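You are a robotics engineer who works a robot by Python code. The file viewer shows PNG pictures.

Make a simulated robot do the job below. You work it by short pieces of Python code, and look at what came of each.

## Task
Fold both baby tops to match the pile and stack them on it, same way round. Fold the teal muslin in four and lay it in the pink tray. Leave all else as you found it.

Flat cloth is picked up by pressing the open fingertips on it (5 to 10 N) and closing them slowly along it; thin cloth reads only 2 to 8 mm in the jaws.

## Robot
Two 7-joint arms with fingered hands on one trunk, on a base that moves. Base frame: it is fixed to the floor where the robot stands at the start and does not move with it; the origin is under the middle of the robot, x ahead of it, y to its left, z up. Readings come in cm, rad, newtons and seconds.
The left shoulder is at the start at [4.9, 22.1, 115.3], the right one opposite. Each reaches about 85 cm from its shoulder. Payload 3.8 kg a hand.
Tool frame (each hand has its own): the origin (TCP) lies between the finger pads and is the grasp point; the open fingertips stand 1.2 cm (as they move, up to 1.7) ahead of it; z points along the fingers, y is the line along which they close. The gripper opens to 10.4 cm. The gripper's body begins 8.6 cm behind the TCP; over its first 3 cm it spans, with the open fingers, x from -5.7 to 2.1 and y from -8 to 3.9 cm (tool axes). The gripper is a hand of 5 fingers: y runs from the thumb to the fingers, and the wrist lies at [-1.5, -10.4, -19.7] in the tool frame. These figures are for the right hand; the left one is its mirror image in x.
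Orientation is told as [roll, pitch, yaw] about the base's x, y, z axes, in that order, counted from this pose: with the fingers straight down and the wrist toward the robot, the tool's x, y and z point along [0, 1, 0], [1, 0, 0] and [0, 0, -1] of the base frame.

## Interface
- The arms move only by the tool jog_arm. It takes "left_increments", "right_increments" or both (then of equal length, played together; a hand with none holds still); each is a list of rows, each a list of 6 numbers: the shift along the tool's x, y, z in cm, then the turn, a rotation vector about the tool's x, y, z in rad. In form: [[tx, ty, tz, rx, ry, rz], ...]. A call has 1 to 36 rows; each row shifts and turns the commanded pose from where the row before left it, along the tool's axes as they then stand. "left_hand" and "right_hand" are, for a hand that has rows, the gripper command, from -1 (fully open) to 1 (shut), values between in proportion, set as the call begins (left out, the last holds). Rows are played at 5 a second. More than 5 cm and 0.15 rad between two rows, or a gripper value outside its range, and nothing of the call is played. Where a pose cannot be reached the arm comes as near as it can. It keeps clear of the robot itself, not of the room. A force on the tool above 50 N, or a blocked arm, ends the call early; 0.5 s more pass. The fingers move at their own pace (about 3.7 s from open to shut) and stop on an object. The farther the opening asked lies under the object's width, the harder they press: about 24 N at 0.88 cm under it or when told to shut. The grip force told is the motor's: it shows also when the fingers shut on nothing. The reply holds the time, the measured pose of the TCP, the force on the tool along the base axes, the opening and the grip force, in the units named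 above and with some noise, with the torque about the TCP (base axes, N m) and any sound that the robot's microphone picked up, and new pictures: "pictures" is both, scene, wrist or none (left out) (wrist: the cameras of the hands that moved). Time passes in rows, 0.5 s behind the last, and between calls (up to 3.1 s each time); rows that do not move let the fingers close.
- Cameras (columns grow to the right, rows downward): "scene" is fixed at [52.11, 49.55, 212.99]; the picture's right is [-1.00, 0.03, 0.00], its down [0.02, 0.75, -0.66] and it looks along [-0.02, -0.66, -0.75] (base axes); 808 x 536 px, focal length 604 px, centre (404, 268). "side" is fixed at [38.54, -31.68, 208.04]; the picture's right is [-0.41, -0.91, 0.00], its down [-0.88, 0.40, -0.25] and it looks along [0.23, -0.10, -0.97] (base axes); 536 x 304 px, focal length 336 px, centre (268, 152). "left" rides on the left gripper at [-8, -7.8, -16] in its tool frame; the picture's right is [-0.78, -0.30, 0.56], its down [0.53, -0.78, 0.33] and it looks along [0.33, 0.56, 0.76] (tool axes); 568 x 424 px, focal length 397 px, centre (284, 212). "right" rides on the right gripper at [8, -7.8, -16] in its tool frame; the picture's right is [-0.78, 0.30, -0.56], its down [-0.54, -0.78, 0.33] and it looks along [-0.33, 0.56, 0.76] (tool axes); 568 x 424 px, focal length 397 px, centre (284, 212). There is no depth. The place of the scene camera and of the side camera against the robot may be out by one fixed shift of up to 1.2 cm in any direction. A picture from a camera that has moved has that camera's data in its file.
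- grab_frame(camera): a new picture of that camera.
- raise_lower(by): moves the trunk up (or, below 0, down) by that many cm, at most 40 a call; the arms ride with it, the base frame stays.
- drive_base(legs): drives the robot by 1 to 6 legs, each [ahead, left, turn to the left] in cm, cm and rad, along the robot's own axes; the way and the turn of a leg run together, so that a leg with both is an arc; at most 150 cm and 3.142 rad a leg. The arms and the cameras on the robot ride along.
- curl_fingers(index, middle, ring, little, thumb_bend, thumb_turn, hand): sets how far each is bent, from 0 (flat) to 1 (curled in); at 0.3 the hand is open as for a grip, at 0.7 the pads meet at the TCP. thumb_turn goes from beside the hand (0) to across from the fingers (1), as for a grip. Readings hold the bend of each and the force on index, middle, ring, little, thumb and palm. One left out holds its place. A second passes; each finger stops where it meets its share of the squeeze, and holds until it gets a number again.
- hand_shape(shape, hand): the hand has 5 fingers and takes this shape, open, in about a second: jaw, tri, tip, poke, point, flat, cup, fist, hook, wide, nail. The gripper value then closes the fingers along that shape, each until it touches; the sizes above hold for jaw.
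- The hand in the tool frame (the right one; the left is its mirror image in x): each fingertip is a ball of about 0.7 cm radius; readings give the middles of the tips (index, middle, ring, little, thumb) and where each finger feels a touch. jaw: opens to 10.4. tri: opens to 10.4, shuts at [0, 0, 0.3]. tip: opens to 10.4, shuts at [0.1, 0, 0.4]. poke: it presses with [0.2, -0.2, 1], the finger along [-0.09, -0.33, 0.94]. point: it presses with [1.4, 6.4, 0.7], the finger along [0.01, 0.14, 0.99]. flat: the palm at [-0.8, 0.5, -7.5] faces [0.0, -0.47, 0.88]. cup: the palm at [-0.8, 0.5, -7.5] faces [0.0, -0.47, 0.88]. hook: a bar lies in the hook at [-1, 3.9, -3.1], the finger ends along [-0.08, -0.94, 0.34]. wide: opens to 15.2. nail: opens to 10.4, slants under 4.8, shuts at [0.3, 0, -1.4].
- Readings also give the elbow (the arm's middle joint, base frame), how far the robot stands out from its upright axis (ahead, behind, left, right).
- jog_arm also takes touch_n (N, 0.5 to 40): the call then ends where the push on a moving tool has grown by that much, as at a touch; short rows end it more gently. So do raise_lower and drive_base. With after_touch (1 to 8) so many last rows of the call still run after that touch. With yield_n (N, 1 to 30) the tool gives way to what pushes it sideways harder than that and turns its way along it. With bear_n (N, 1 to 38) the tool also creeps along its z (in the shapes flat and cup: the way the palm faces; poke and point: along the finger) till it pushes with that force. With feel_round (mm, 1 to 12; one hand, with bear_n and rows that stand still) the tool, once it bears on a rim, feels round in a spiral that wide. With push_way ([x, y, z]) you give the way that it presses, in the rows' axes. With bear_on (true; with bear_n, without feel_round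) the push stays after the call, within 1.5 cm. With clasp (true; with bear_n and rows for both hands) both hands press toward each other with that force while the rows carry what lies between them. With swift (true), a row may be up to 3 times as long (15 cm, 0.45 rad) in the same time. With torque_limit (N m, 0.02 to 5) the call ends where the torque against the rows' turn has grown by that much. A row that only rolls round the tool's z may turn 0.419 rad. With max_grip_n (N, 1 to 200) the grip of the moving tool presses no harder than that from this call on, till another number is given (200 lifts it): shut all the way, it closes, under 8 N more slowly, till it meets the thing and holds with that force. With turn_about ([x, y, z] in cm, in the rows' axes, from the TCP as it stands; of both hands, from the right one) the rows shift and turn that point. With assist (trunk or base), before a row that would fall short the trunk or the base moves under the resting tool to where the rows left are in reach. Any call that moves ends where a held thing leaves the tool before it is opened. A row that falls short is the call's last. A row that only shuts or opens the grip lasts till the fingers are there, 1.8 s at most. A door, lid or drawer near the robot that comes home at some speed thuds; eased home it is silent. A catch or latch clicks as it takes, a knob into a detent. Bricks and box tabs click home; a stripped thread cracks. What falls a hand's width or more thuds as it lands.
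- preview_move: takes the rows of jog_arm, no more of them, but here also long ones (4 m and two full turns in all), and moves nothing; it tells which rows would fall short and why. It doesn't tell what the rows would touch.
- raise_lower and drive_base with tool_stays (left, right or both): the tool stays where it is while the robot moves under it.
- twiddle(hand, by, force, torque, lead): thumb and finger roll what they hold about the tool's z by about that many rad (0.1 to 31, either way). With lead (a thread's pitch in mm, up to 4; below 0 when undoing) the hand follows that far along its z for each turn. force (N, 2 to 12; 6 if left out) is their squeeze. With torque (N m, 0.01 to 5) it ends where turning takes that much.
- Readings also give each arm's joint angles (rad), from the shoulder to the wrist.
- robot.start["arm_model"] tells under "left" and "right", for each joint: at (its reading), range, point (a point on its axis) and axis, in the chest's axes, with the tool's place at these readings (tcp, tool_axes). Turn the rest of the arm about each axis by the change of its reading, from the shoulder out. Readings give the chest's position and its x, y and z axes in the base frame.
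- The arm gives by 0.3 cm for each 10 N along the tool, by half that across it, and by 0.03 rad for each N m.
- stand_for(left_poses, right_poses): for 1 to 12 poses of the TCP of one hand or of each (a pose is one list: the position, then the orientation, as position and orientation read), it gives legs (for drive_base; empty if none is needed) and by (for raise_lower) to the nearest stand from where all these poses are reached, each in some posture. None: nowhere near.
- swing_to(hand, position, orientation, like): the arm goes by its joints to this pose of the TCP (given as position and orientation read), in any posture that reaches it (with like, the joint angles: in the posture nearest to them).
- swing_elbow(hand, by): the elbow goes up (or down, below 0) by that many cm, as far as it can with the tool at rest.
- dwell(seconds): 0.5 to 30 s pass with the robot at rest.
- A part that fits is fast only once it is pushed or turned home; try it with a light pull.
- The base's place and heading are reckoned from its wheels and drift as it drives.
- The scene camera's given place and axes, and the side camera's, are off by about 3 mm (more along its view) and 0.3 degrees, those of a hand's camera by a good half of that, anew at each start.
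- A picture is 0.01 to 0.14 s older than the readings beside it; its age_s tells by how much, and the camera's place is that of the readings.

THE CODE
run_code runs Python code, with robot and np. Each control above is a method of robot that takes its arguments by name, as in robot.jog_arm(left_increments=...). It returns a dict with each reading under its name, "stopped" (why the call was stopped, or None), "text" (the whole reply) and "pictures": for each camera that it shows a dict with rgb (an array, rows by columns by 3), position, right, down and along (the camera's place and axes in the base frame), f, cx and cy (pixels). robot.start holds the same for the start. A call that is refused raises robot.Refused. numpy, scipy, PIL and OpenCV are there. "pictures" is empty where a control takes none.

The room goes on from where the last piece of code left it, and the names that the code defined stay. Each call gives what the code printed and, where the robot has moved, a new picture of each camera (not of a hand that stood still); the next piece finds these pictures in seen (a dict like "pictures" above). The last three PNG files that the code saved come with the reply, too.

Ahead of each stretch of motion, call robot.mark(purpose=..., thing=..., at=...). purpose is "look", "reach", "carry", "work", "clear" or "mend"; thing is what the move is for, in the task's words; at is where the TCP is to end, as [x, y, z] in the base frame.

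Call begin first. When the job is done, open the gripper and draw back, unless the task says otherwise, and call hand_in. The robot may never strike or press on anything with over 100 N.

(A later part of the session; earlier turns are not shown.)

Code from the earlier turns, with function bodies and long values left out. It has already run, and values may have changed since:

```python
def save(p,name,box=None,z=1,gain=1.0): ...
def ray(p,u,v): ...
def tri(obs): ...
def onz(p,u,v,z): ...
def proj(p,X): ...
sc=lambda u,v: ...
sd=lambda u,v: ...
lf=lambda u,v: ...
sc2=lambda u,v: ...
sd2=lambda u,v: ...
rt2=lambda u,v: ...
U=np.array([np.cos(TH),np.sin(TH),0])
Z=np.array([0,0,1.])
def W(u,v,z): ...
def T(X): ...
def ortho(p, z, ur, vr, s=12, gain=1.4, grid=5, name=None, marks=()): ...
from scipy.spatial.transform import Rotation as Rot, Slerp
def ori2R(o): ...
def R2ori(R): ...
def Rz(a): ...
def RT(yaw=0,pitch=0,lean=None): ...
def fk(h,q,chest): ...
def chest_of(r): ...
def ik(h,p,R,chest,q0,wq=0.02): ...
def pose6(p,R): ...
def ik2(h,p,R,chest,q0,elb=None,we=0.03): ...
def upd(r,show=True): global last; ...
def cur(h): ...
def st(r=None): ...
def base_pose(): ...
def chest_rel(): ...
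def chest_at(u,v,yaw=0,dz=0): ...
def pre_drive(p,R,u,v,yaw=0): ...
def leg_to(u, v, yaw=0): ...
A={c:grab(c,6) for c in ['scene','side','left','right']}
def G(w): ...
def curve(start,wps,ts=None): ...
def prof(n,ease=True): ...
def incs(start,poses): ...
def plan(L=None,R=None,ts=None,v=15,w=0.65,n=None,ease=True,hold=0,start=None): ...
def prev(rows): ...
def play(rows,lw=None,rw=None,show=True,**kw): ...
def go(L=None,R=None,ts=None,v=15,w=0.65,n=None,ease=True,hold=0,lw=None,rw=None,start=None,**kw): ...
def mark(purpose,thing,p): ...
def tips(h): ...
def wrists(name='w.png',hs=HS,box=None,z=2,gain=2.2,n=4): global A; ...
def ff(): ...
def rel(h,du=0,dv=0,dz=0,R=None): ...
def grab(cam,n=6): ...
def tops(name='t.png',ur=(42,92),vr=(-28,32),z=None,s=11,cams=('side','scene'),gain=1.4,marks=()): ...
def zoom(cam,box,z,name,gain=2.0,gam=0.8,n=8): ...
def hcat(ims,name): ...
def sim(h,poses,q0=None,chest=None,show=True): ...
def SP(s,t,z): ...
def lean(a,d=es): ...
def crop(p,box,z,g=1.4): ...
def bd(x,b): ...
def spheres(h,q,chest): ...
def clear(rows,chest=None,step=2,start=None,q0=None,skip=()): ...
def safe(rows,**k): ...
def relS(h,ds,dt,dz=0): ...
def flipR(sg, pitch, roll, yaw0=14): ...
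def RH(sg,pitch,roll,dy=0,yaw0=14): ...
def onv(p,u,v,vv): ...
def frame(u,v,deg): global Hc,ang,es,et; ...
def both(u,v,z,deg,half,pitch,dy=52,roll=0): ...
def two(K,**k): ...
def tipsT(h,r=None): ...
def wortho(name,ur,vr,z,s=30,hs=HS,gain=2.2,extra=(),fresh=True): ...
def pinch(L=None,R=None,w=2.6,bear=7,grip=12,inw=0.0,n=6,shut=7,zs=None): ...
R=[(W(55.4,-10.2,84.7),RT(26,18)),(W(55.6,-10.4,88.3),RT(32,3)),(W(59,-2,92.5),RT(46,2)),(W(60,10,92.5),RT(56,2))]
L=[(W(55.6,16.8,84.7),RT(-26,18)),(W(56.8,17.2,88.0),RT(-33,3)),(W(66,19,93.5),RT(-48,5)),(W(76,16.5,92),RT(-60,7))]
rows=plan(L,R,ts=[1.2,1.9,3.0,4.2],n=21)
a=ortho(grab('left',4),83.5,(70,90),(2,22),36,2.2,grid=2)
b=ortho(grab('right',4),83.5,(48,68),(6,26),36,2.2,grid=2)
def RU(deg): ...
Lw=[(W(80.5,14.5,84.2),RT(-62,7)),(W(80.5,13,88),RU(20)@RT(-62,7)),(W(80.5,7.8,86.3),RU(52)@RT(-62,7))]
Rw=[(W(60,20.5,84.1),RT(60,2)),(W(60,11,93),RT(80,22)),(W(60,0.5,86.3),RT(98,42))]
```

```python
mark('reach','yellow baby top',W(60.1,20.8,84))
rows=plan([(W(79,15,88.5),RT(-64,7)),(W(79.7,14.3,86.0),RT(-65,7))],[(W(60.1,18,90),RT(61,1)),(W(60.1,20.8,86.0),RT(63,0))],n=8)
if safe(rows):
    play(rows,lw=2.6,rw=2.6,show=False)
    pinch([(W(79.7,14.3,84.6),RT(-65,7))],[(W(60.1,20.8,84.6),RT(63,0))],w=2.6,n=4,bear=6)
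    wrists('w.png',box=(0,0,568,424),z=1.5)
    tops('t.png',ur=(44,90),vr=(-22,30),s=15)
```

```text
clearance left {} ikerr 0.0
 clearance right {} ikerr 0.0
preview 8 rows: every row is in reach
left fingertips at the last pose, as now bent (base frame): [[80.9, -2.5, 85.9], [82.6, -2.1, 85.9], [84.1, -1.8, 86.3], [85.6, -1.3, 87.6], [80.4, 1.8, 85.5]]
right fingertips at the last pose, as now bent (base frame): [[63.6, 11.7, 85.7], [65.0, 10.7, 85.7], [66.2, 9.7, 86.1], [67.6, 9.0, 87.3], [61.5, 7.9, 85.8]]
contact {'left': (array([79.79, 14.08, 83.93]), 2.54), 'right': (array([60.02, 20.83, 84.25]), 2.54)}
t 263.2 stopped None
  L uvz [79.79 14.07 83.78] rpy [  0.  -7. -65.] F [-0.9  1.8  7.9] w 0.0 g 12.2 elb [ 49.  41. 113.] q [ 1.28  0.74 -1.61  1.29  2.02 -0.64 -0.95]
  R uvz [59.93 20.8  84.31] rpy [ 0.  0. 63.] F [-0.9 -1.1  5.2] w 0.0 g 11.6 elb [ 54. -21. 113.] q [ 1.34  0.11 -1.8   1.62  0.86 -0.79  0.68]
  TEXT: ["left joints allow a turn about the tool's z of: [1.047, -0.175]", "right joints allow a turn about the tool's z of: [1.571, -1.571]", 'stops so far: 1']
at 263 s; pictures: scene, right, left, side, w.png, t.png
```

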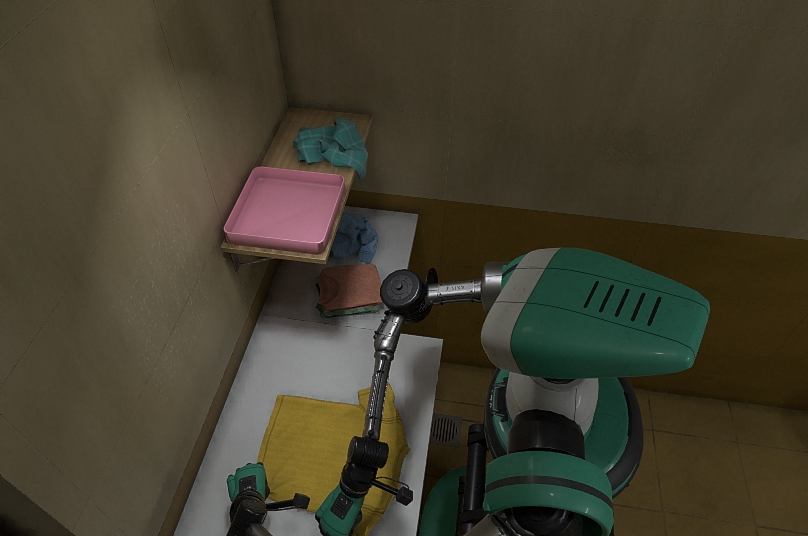

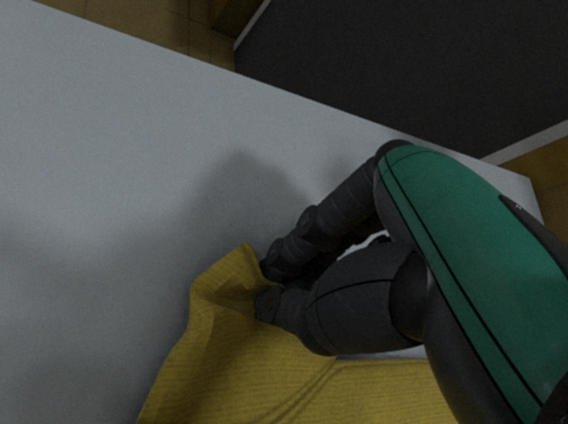

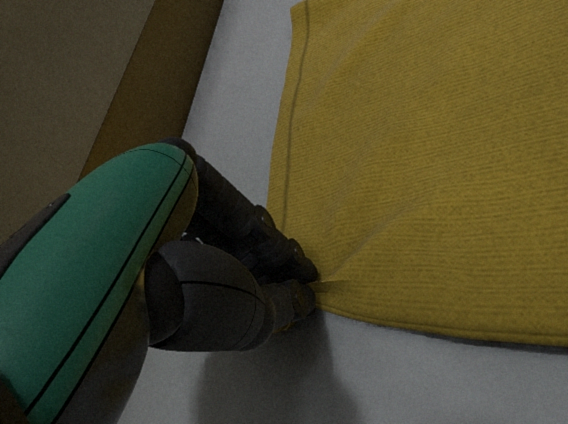

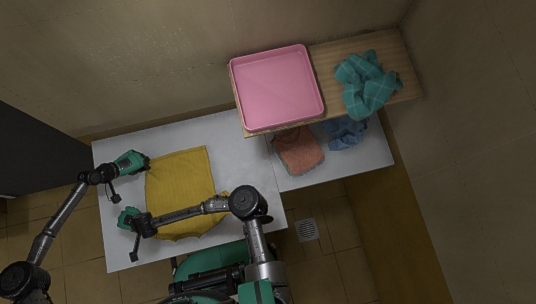

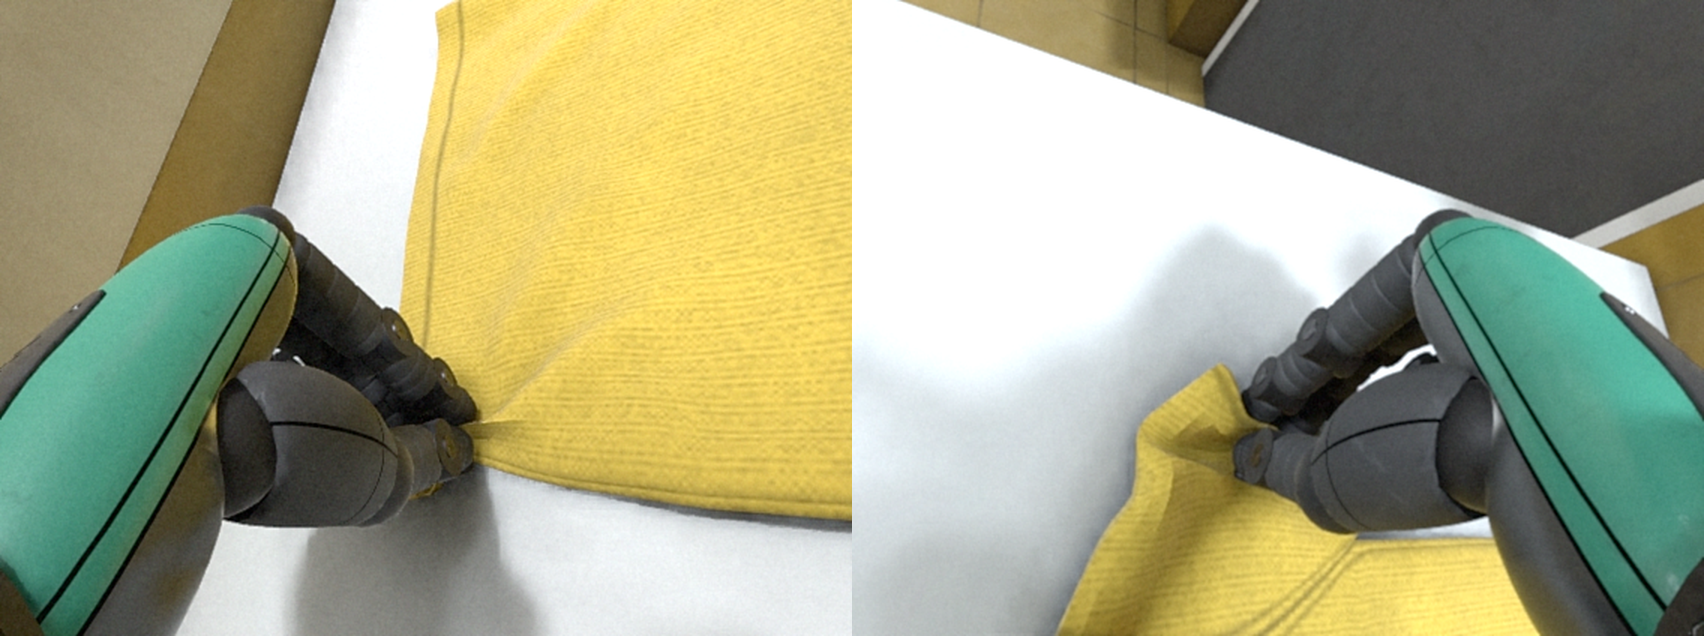

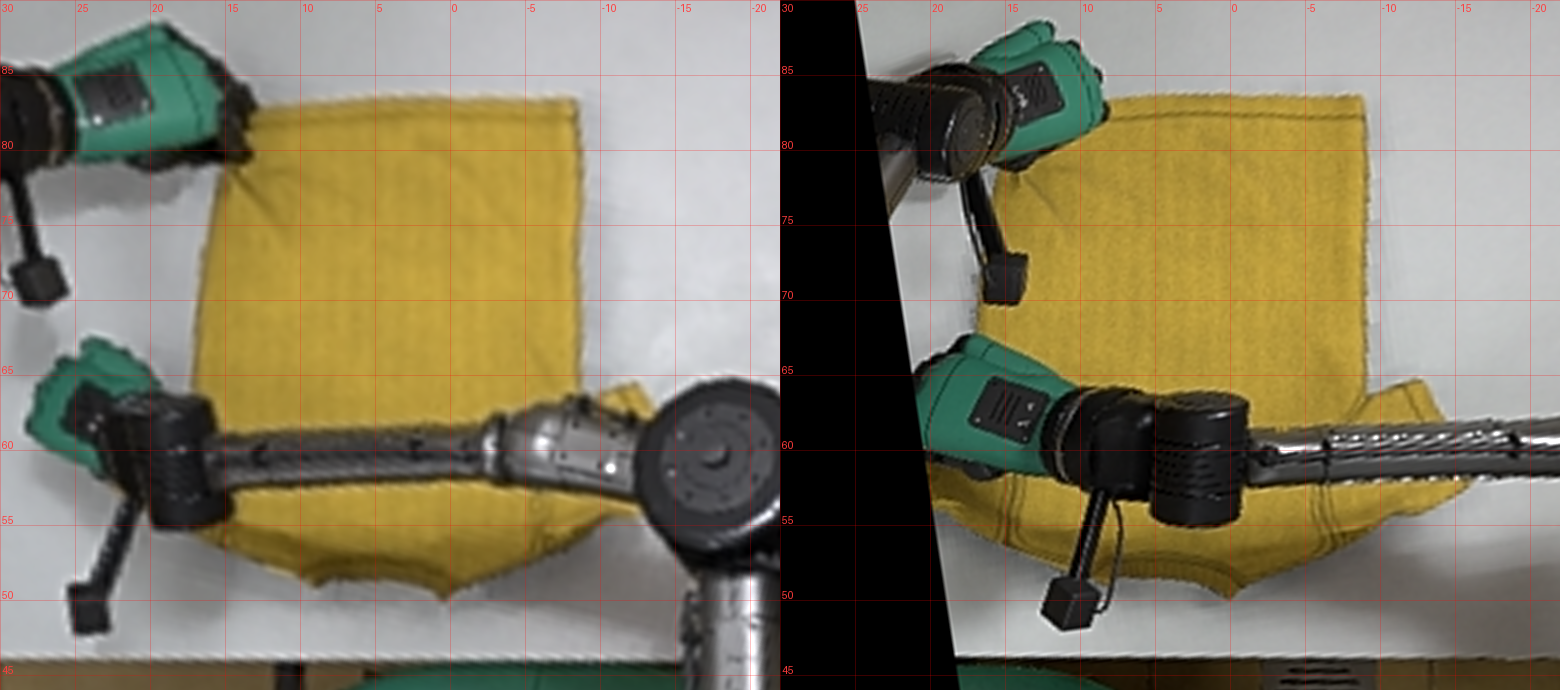

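```python
RL=RT(-65,7)
L=[(W(79.8,13.9,85.6),RU(4)@RL),(W(79.9,12.3,88.0),RU(20)@RL),(W(80,9.6,88.0),RU(38)@RL),(W(80.1,7.3,86.2),RU(52)@RL)]
R=[(W(59.9,20.2,87.2),RT(65,4)),(W(59.9,15.6,91.8),RT(76,16)),(W(59.9,8.2,91.8),RT(90,30)),(W(59.9,3.0,86.6),RT(100,42))]
rows=plan(L,R,ts=[0.8,1.7,2.7,3.7],n=17)
if safe(rows):
    mark('work','yellow baby top',W(59.9,3,86.6))
    play(rows)
    wrists('w.png',box=(0,0,568,424),z=1.5)
    tops('t.png',ur=(44,90),vr=(-22,30),s=15,z=84)
```

```text
clearance left {'table': (np.float64(3.8), 'knuck', 16)} ikerr 0.0
 clearance right {'table': (np.float64(3.4), 'thumb', 16)} ikerr 0.0
preview 17 rows: every row is in reach
left fingertips at the last pose, as now bent (base frame): [[79.8, -7.4, 84.9], [81.2, -7.0, 86.1], [82.6, -6.9, 86.7], [84.0, -7.8, 88.0], [80.1, -6.5, 86.0]]
right fingertips at the last pose, as now bent (base frame): [[59.0, -7.2, 86.3], [60.7, -7.3, 86.3], [62.3, -8.0, 86.3], [63.9, -8.6, 87.4], [59.7, -8.4, 85.4]]
t 267.1 stopped None
  L uvz [80.06  7.32 85.79] rpy [ 25.  39. -57.] F [ 0.3  0.4 -0.1] w 0.0 g 11.3 elb [ 56.  23. 120.] q [ 1.62  0.07 -2.06  1.04  1.43 -1.14 -0.17]
  R uvz [60.04  2.91 86.31] rpy [ -0. -42. 100.] F [ 0.6  0.5 -0.7] w 0.0 g 12.0 elb [ 52. -34. 119.] q [ 1.62  0.56 -2.43  1.58  0.58  0.89  0.56]
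  TEXT: ["left joints allow a turn about the tool's z of: [0.524, -1.571]", "right joints allow a turn about the tool's z of: [0.873, -4.189]", 'stops so far: 1']
at 267 s; pictures: scene, right, left, side, w.png, t.png
```

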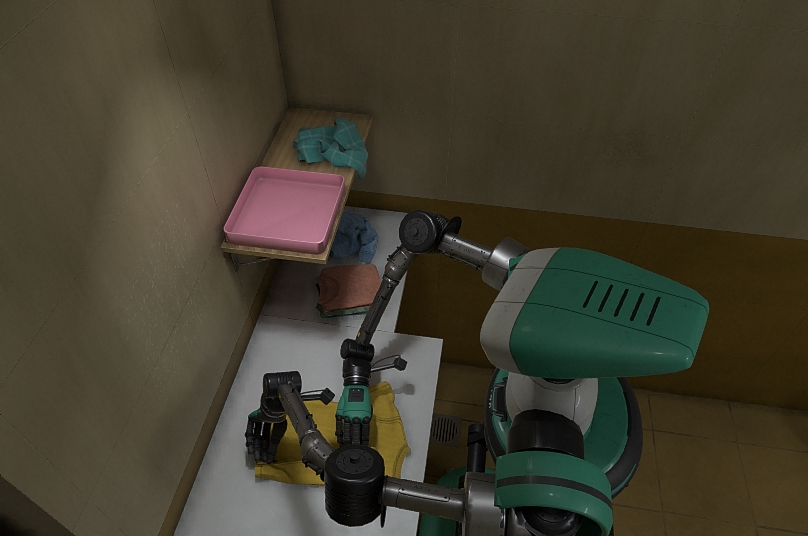

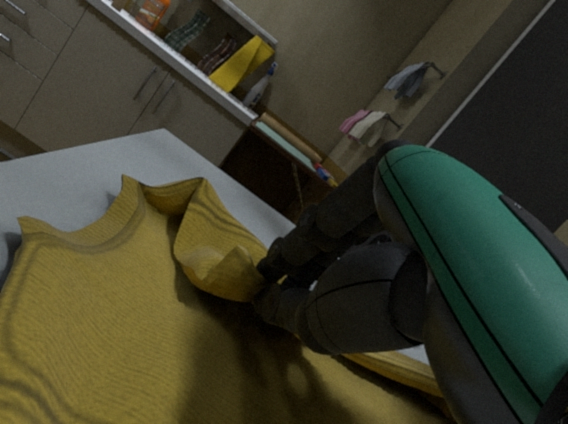

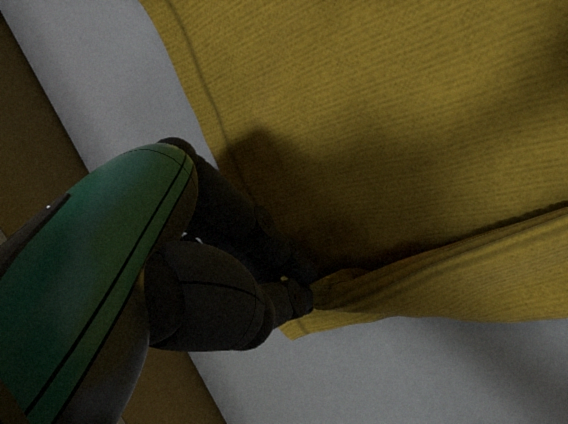

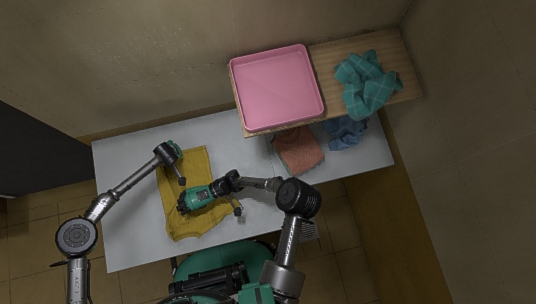

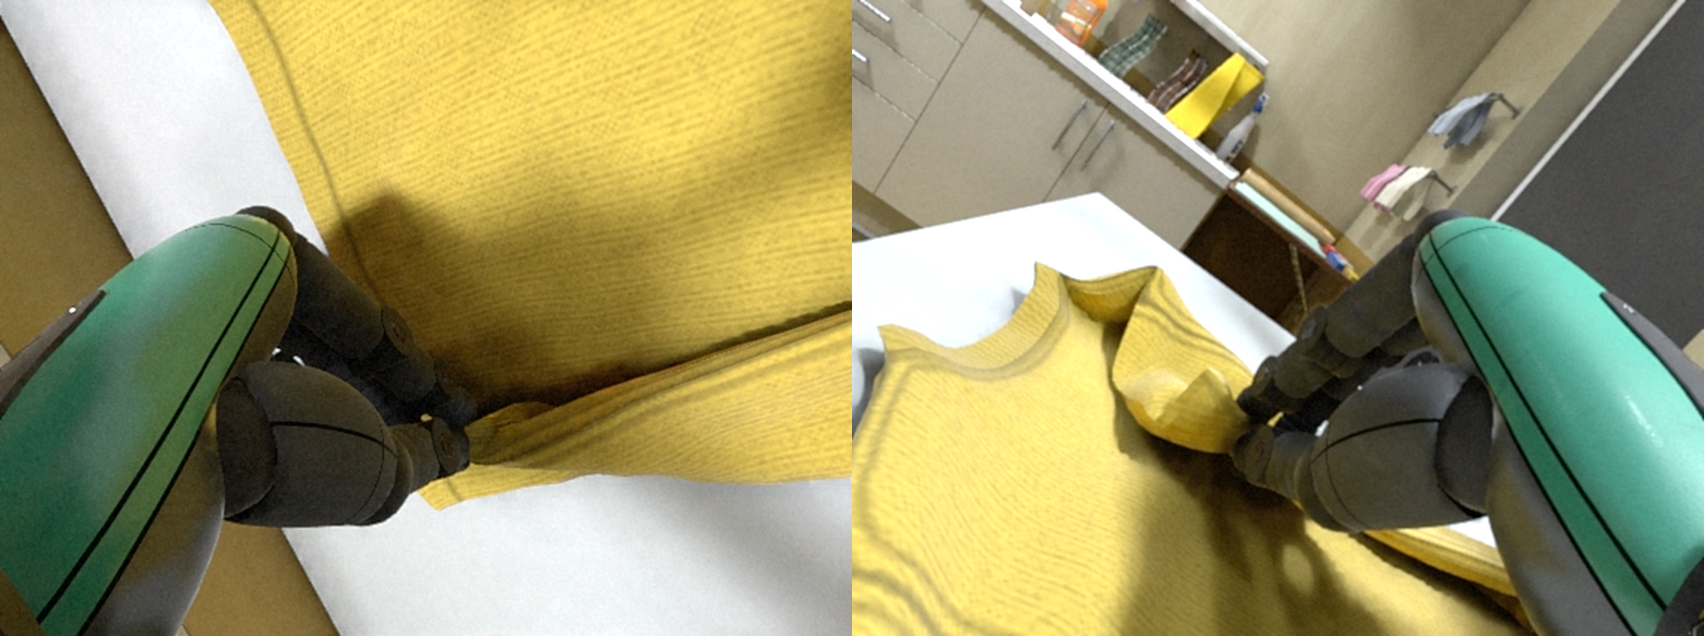

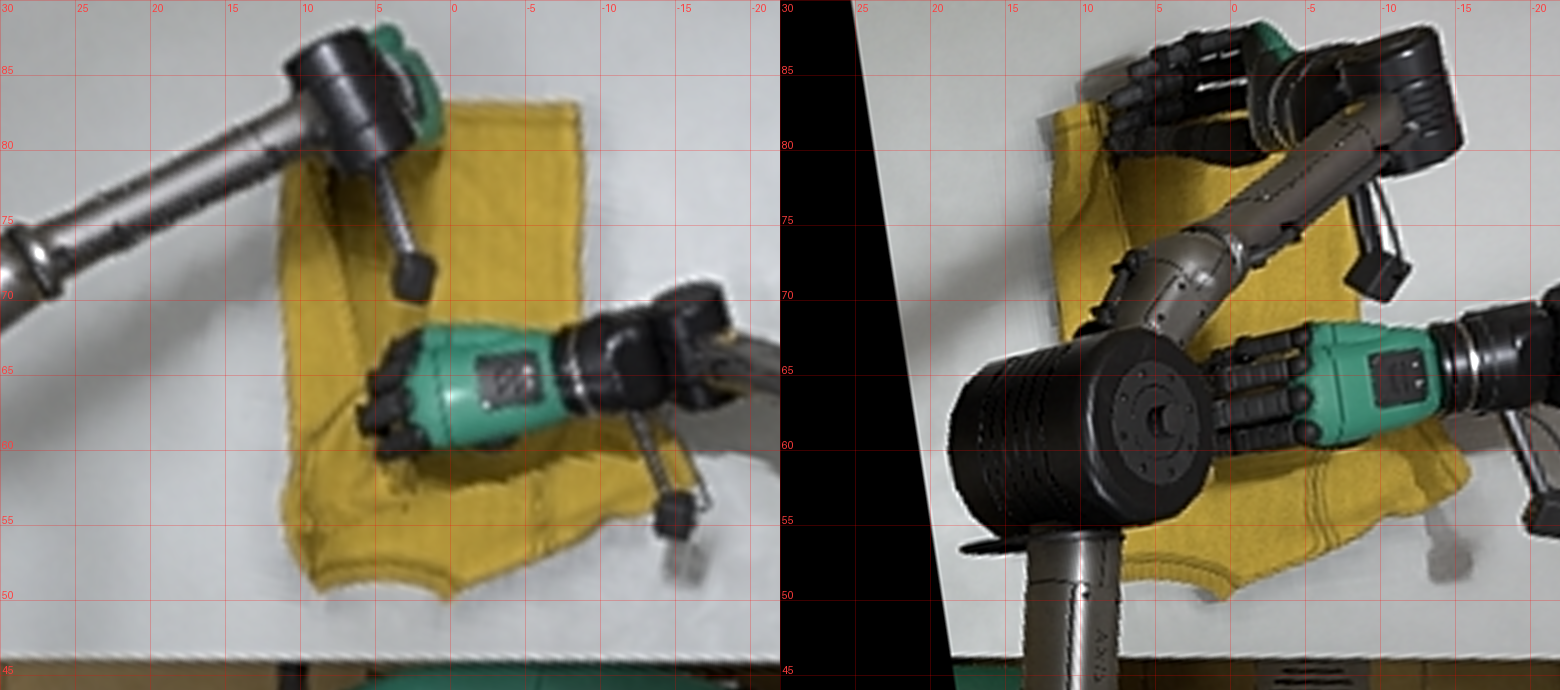

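```python
rows=plan([(W(80.1,4.6,86.1),RU(52)@RL)],[(W(60.0,2.9,86.3),RT(100,42))],n=5)
if safe(rows):
    mark('work','yellow baby top',W(80.1,4.6,86.1))
    play(rows)
    wrists('w.png',hs=('left',),box=(0,0,568,424),z=1.7)
    tops('t.png',ur=(44,90),vr=(-22,20),s=17,z=84)
```

```text
clearance left {'table': (np.float64(3.4), 'knuck', 0)} ikerr 0.0
 clearance right {'table': (np.float64(3.1), 'thumb', 0)} ikerr 0.0
preview 5 rows: every row is in reach
left fingertips at the last pose, as now bent (base frame): [[79.3, -10.1, 85.2], [80.7, -9.7, 86.4], [82.2, -9.6, 87.0], [83.5, -10.5, 88.3], [79.7, -9.4, 86.2]]
right fingertips at the last pose, as now bent (base frame): [[58.9, -7.2, 86.4], [60.6, -7.2, 86.3], [62.2, -8.0, 86.3], [63.8, -8.6, 87.4], [59.5, -8.3, 85.5]]
t 268.7 stopped None
  L uvz [80.19  4.64 86.1 ] rpy [ 26.  40. -57.] F [0.2 0.7 0. ] w 0.0 g 12.3 elb [ 56.  20. 119.] q [ 1.6  -0.02 -2.04  0.95  1.44 -1.17 -0.2 ]
  R uvz [59.99  2.92 86.29] rpy [  0. -42. 100.] F [ 0.3 -0.2 -0.8] w 0.0 g 12.3 elb [ 51. -35. 118.] q [ 1.56  0.62 -2.31  1.58  0.43  0.85  0.67]
  TEXT: ["left joints allow a turn about the tool's z of: [0.349, -1.396]", "right joints allow a turn about the tool's z of: [0.873, -1.396]", 'stops so far: 1']
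at 269 s; pictures: scene, left, side, w.png, t.png
```

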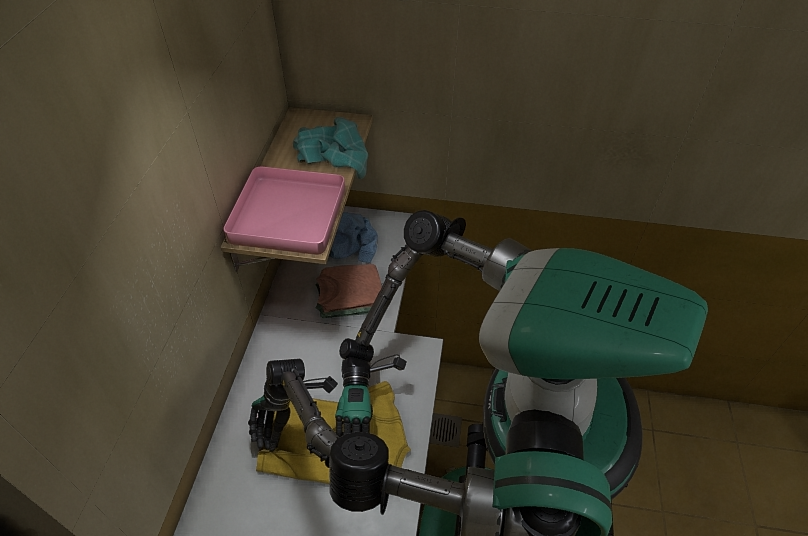

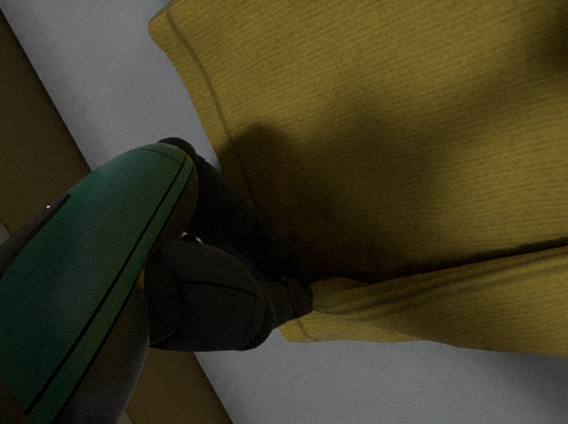

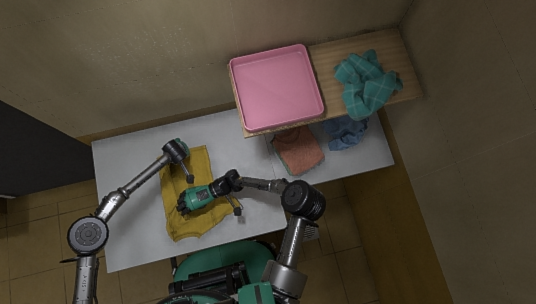

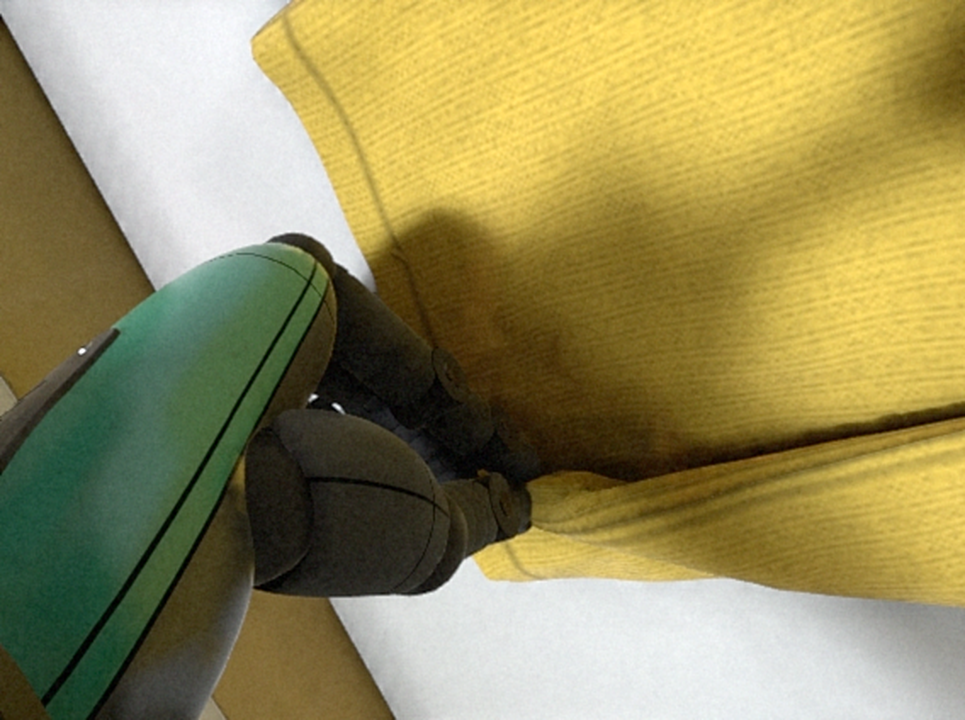

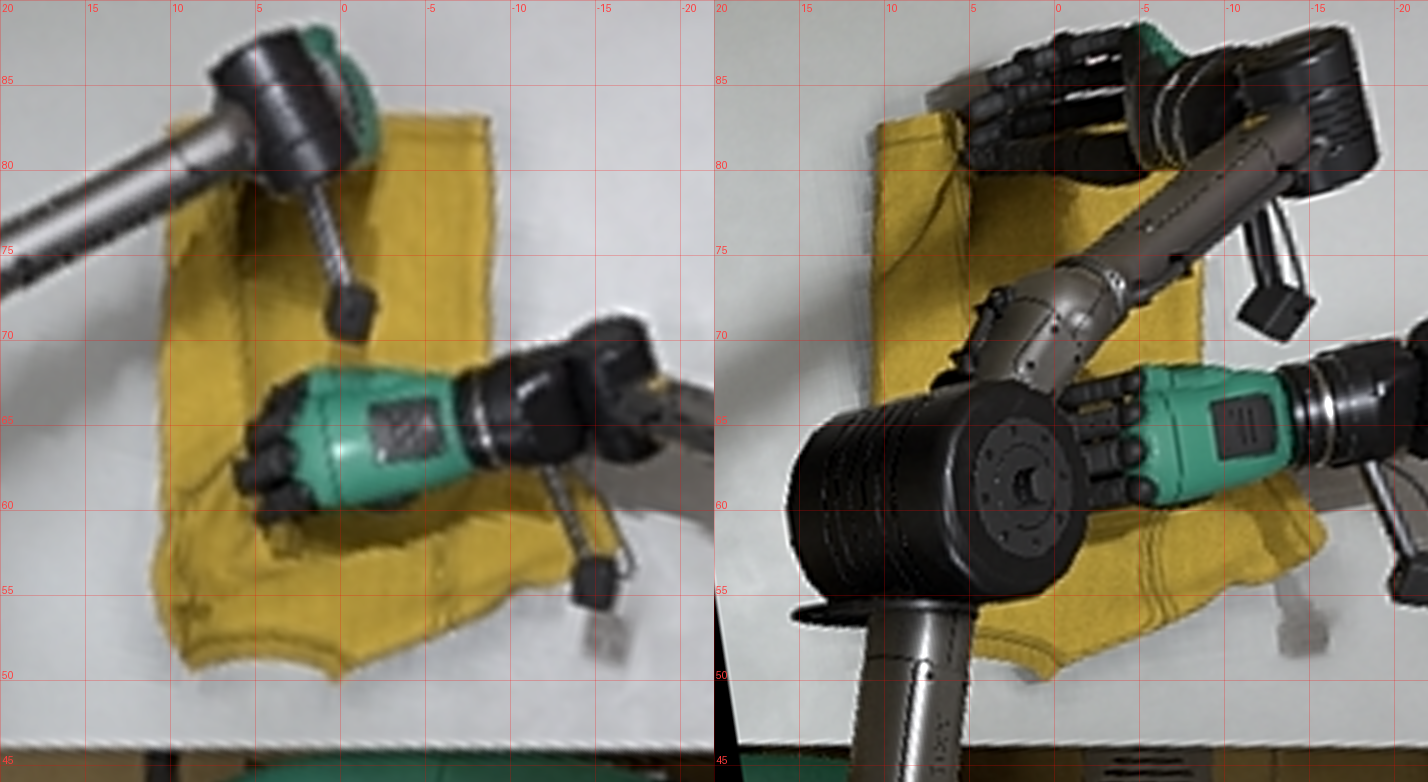

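```python
L=[(W(80.1,3.9,87.0),RU(50)@RL),(W(79.5,1.0,90.5),RU(38)@RL),(W(72,2,94),RU(10)@RT(-63,4)),(W(62,1,93),RT(-60,2)),(W(60.3,-5,92),RT(-60,1))]
R=[(W(60,2.1,87.0),RT(100,41)),(W(60,-2.5,90),RT(97,36)),(W(63,-15,93),RT(82,20)),(W(72,-15,93),RT(68,10)),(W(77,-10,91),RT(64,7))]
rows=plan(L,R,ts=[1.0,1.7,2.8,3.8,4.7],n=24)
if safe(rows):
    mark('reach','yellow baby top',W(77,-10,91))
    play(rows,lw=2.6,rw=2.6)
    wrists('w.png',box=(0,0,568,424),z=1.5)
    tops('t.png',ur=(44,90),vr=(-22,20),s=17,z=84)
    a=ortho(A['left'],83.5,(48,68),(-20,0),36,2.2,grid=2);b=ortho(A['right'],83.5,(70,90),(-14,6),36,2.2,grid=2)
    hcat([a,b],'y.png')
```

```text
clearance left {'table': (np.float64(3.7), 'knuck', 0)} ikerr 0.0
 clearance right {'shelf': (np.float64(-0.7), 'wrist', 20), 'tray': (np.float64(1.5), 'wrist', 20), 'table': (np.float64(3.1), 'thumb', 0), 'strutL2': (np.float64(3.9), 'wrist', 22), 'strutL3': (np.float64(0.5), 'wrist', 20)} ikerr 0.0
preview 24 rows: every row is in reach
left fingertips at the last pose, as now bent (base frame): [[58.0, -16.6, 91.5], [59.4, -15.5, 91.8], [60.9, -14.9, 91.9], [62.4, -14.6, 93.2], [58.3, -15.4, 91.7]]
right fingertips at the last pose, as now bent (base frame): [[73.8, -22.9, 90.7], [75.1, -23.9, 90.7], [76.1, -25.3, 91.1], [77.4, -26.3, 92.3], [73.5, -24.3, 90.6]]
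at 269 s; pictures: scene, side
```

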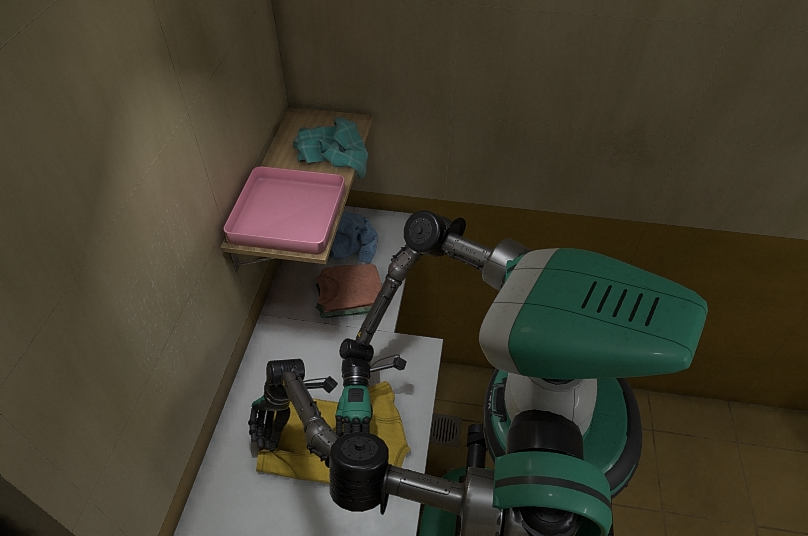

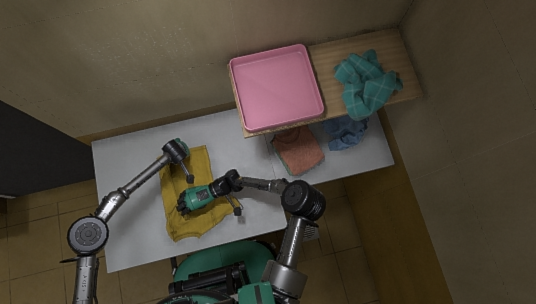

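```python
L=[(W(80.1,3.9,87.0),RU(50)@RL),(W(79.5,1.5,90.5),RU(38)@RL),(W(72,5,94),RU(8)@RT(-63,4)),(W(62,3,93),RT(-60,2)),(W(60.3,-5,92),RT(-60,1))]
R=[(W(60,2.1,87.0),RT(100,41)),(W(60,-2.5,90),RT(97,36)),(W(63,-12,90.5),RT(80,24)),(W(72,-11,89.5),RT(66,14)),(W(77.5,-8.6,88.5),RT(63,8))]
rows=plan(L,R,ts=[1.0,1.7,2.8,3.8,4.7],n=24)
if safe(rows):
    mark('reach','yellow baby top',W(77.5,-8.6,88.5))
    play(rows,lw=2.6,rw=2.6)
    wrists('w.png',box=(0,0,568,424),z=1.5)
    tops('t.png',ur=(44,90),vr=(-22,20),s=17,z=84)
    a=ortho(A['left'],83.5,(48,68),(-20,0),36,2.2,grid=2);b=ortho(A['right'],83.5,(70,90),(-14,6),36,2.2,grid=2)
    hcat([a,b],'y.png')
```

```text
clearance left {'table': (np.float64(3.7), 'knuck', 0)} ikerr 0.0
 clearance right {'shelf': (np.float64(2.0), 'fore', 23), 'tray': (np.float64(3.8), 'fore', 23), 'table': (np.float64(3.1), 'thumb', 0)} ikerr 0.0
preview 24 rows: every row is in reach
left fingertips at the last pose, as now bent (base frame): [[58.0, -16.6, 91.5], [59.4, -15.5, 91.8], [60.9, -14.9, 91.9], [62.4, -14.6, 93.2], [58.3, -15.4, 91.7]]
right fingertips at the last pose, as now bent (base frame): [[74.6, -21.6, 88.2], [75.9, -22.7, 88.2], [76.8, -24.1, 88.6], [78.1, -25.0, 89.8], [74.2, -23.0, 88.1]]
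t 274.0 stopped None
  L uvz [60.25 -5.01 92.03] rpy [  0.  -1. -60.] F [0.3 0.  0. ] w 2.73 g 0.0 elb [ 53.  37. 119.] q [ 1.58  0.56 -1.82  2.09  0.94 -0.8   0.73]
  R uvz [77.48 -8.64 88.53] rpy [-0. -8. 63.] F [-0.3  0.  -0.6] w 2.6 g 0.0 elb [ 50. -37. 125.] q [ 1.85  0.66 -2.33  1.53 -0.41  0.33  1.97]
  TEXT: ["left joints allow a turn about the tool's z of: [3.316, -2.443]", "right joints allow a turn about the tool's z of: [0.175, -1.745]", 'stops so far: 1']
at 274 s; pictures: scene, right, left, side, w.png, t.png, y.png
```

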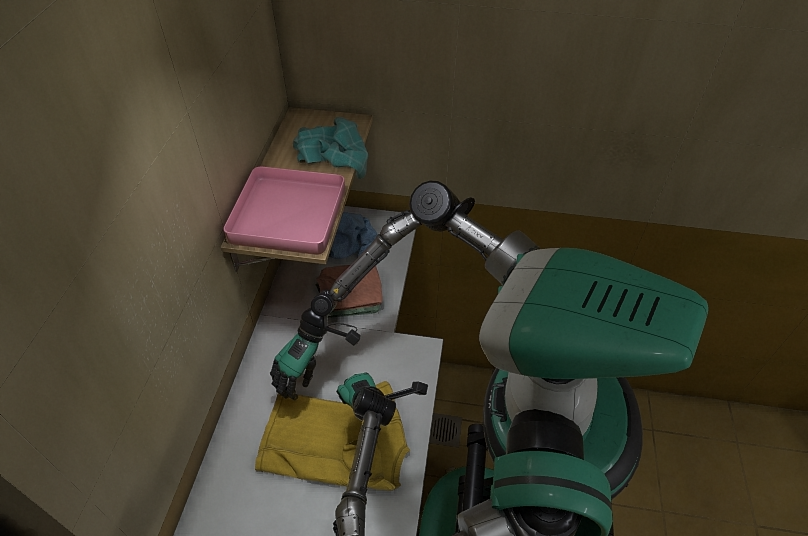

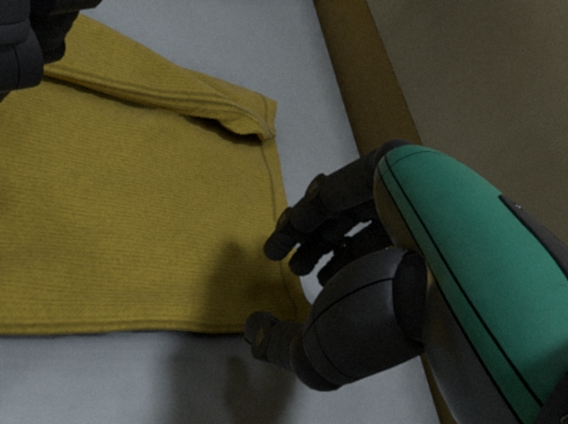

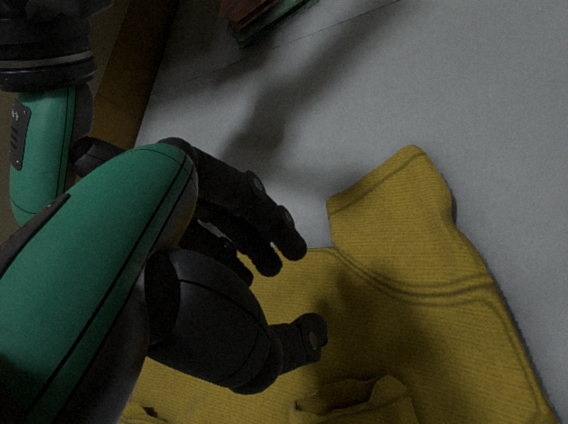

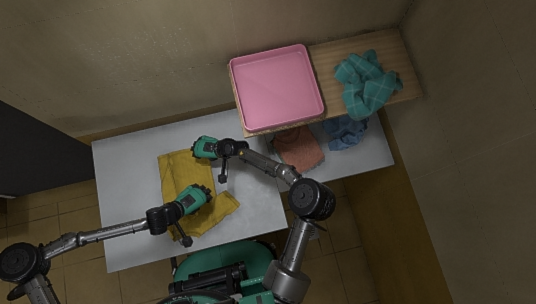

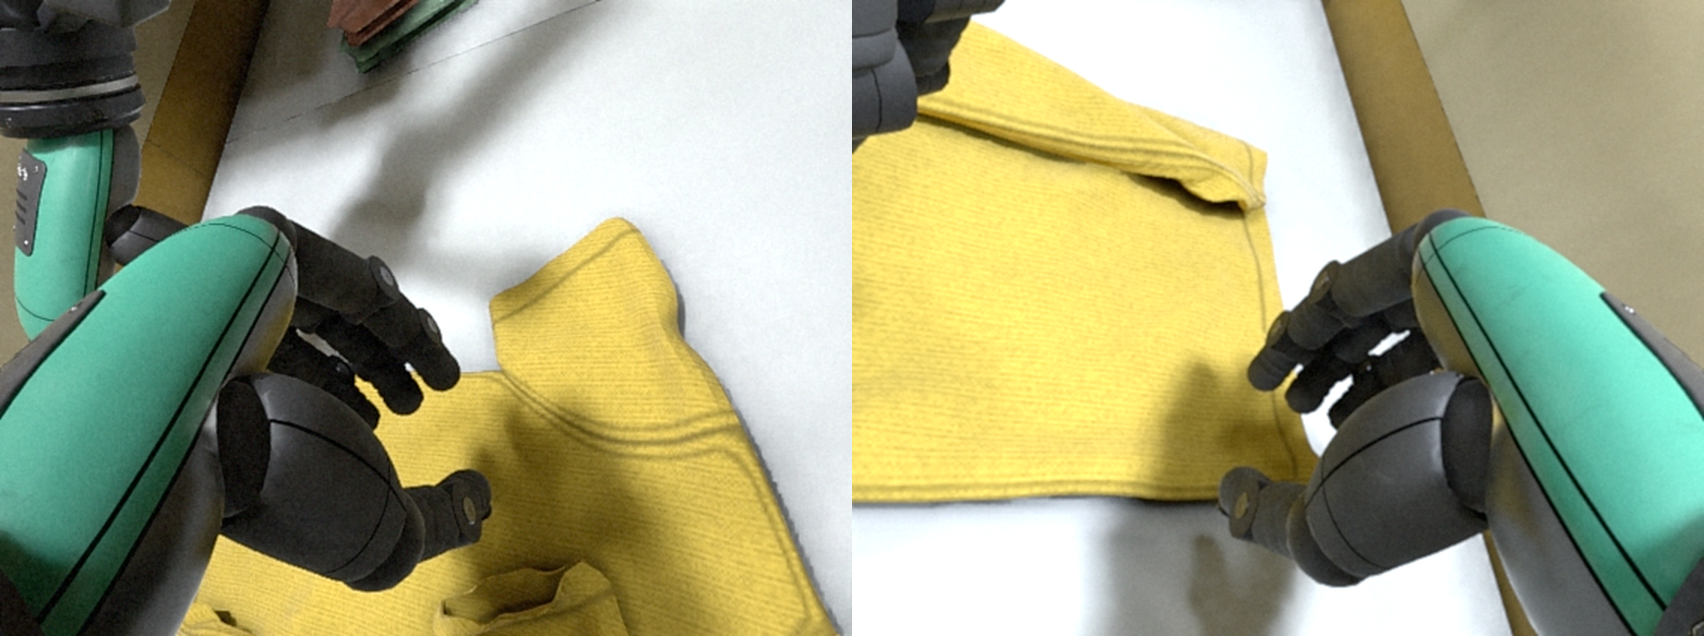

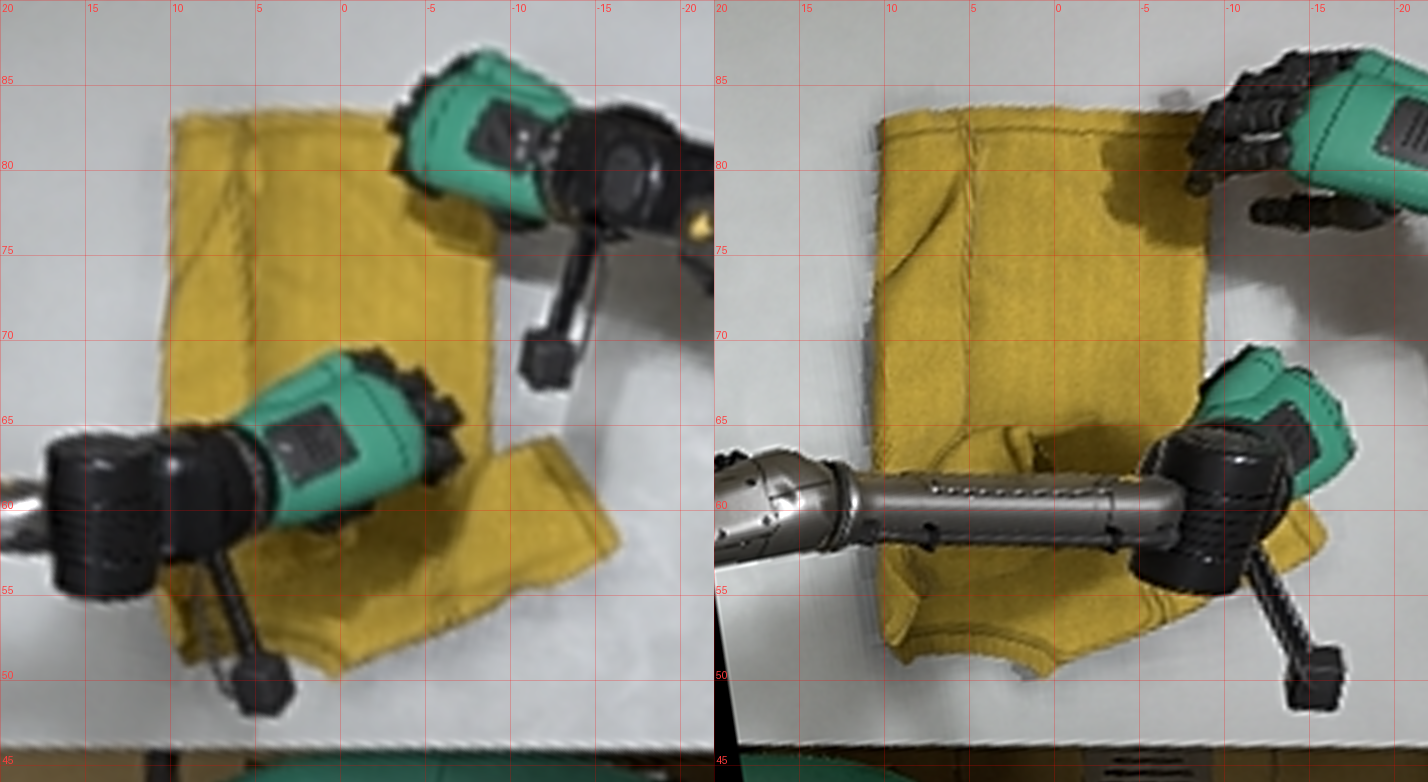

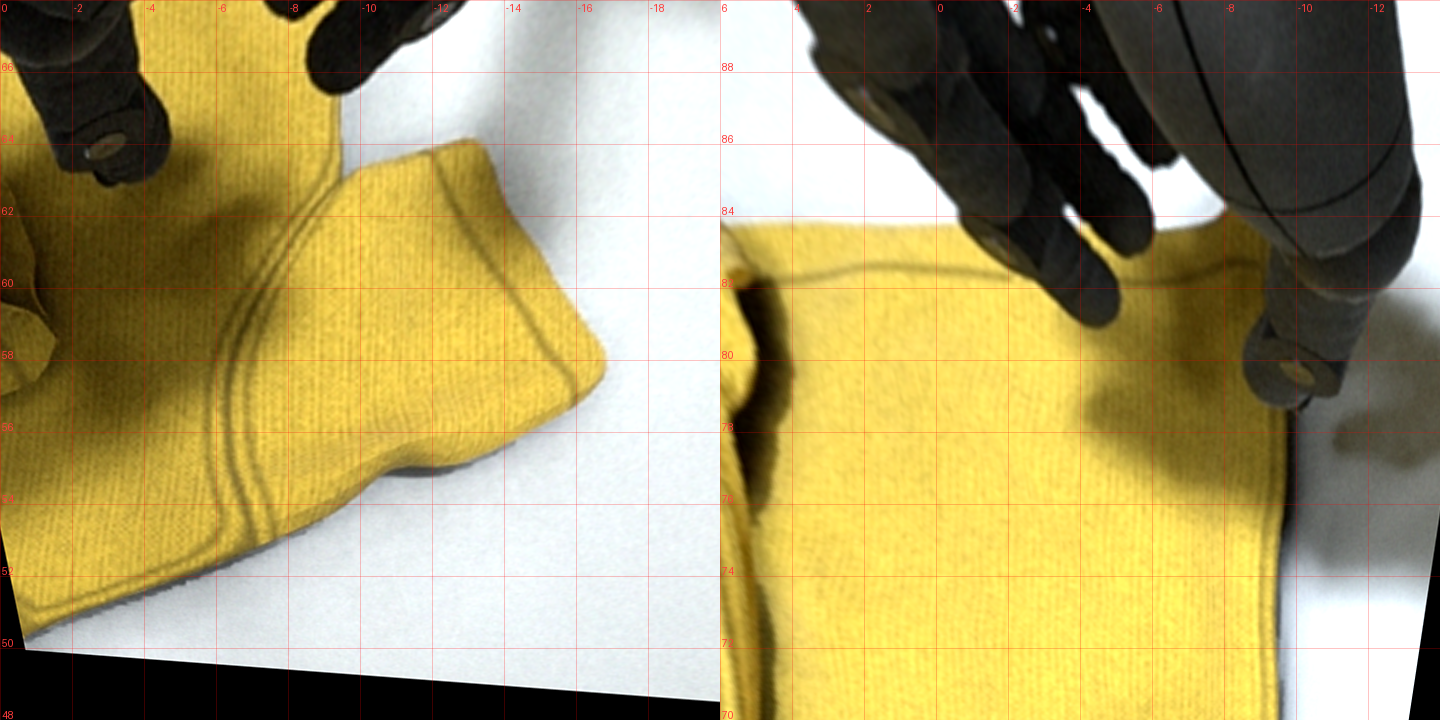

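```python
mark('reach','yellow baby top',W(59.5,-13.7,84.2))
rows=plan([(W(59.7,-11.3,89.5),RT(-61,0)),(W(59.5,-13.7,86.0),RT(-61,0))],[(W(79.3,-8.4,87.3),RT(64,7)),(W(80,-8.3,86.0),RT(65,7))],n=7)
if safe(rows):
    play(rows,lw=2.6,rw=2.6,show=False)
    pinch([(W(59.5,-13.7,84.6),RT(-61,0))],[(W(80,-8.3,84.6),RT(65,7))],w=2.6,n=4,bear=6)
    wrists('w.png',box=(0,0,568,424),z=1.5)
    tops('t.png',ur=(44,90),vr=(-22,20),s=17,z=84)
```

```text
clearance left {} ikerr 0.0
 clearance right {'shelf': (np.float64(2.2), 'fore', 4)} ikerr 0.0
preview 7 rows: every row is in reach
left fingertips at the last pose, as now bent (base frame): [[56.1, -26.3, 85.6], [57.7, -25.8, 85.6], [59.3, -25.2, 85.9], [60.8, -25.0, 87.2], [55.4, -22.2, 85.7]]
right fingertips at the last pose, as now bent (base frame): [[77.9, -20.6, 85.9], [79.3, -21.5, 85.9], [80.6, -22.6, 86.3], [81.8, -23.3, 87.5], [76.0, -24.3, 85.5]]
contact {'left': (array([ 59.41, -13.74,  83.95]), 2.33), 'right': (array([80.  , -8.28, 84.15]), 2.45)}
t 280.7 stopped None
  L uvz [ 59.39 -13.67  83.98] rpy [ -0.   0. -61.] F [-0.5  0.6  5.9] w 0.0 g 11.7 elb [ 55.  28. 114.] q [ 1.39  0.23 -1.86  1.76  0.79 -0.78  0.81]
  R uvz [79.98 -8.2  83.93] rpy [-0. -7. 65.] F [-1.2 -0.3  4.9] w 0.0 g 12.4 elb [ 52. -34. 120.] q [ 1.65  0.56 -2.22  1.26 -0.39  0.44  1.85]
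  TEXT: ["left joints allow a turn about the tool's z of: [0.349, -2.094]", "right joints allow a turn about the tool's z of: [0.524, -0.873]", 'stops so far: 1']
at 281 s; pictures: scene, right, left, side, w.png, t.png
```

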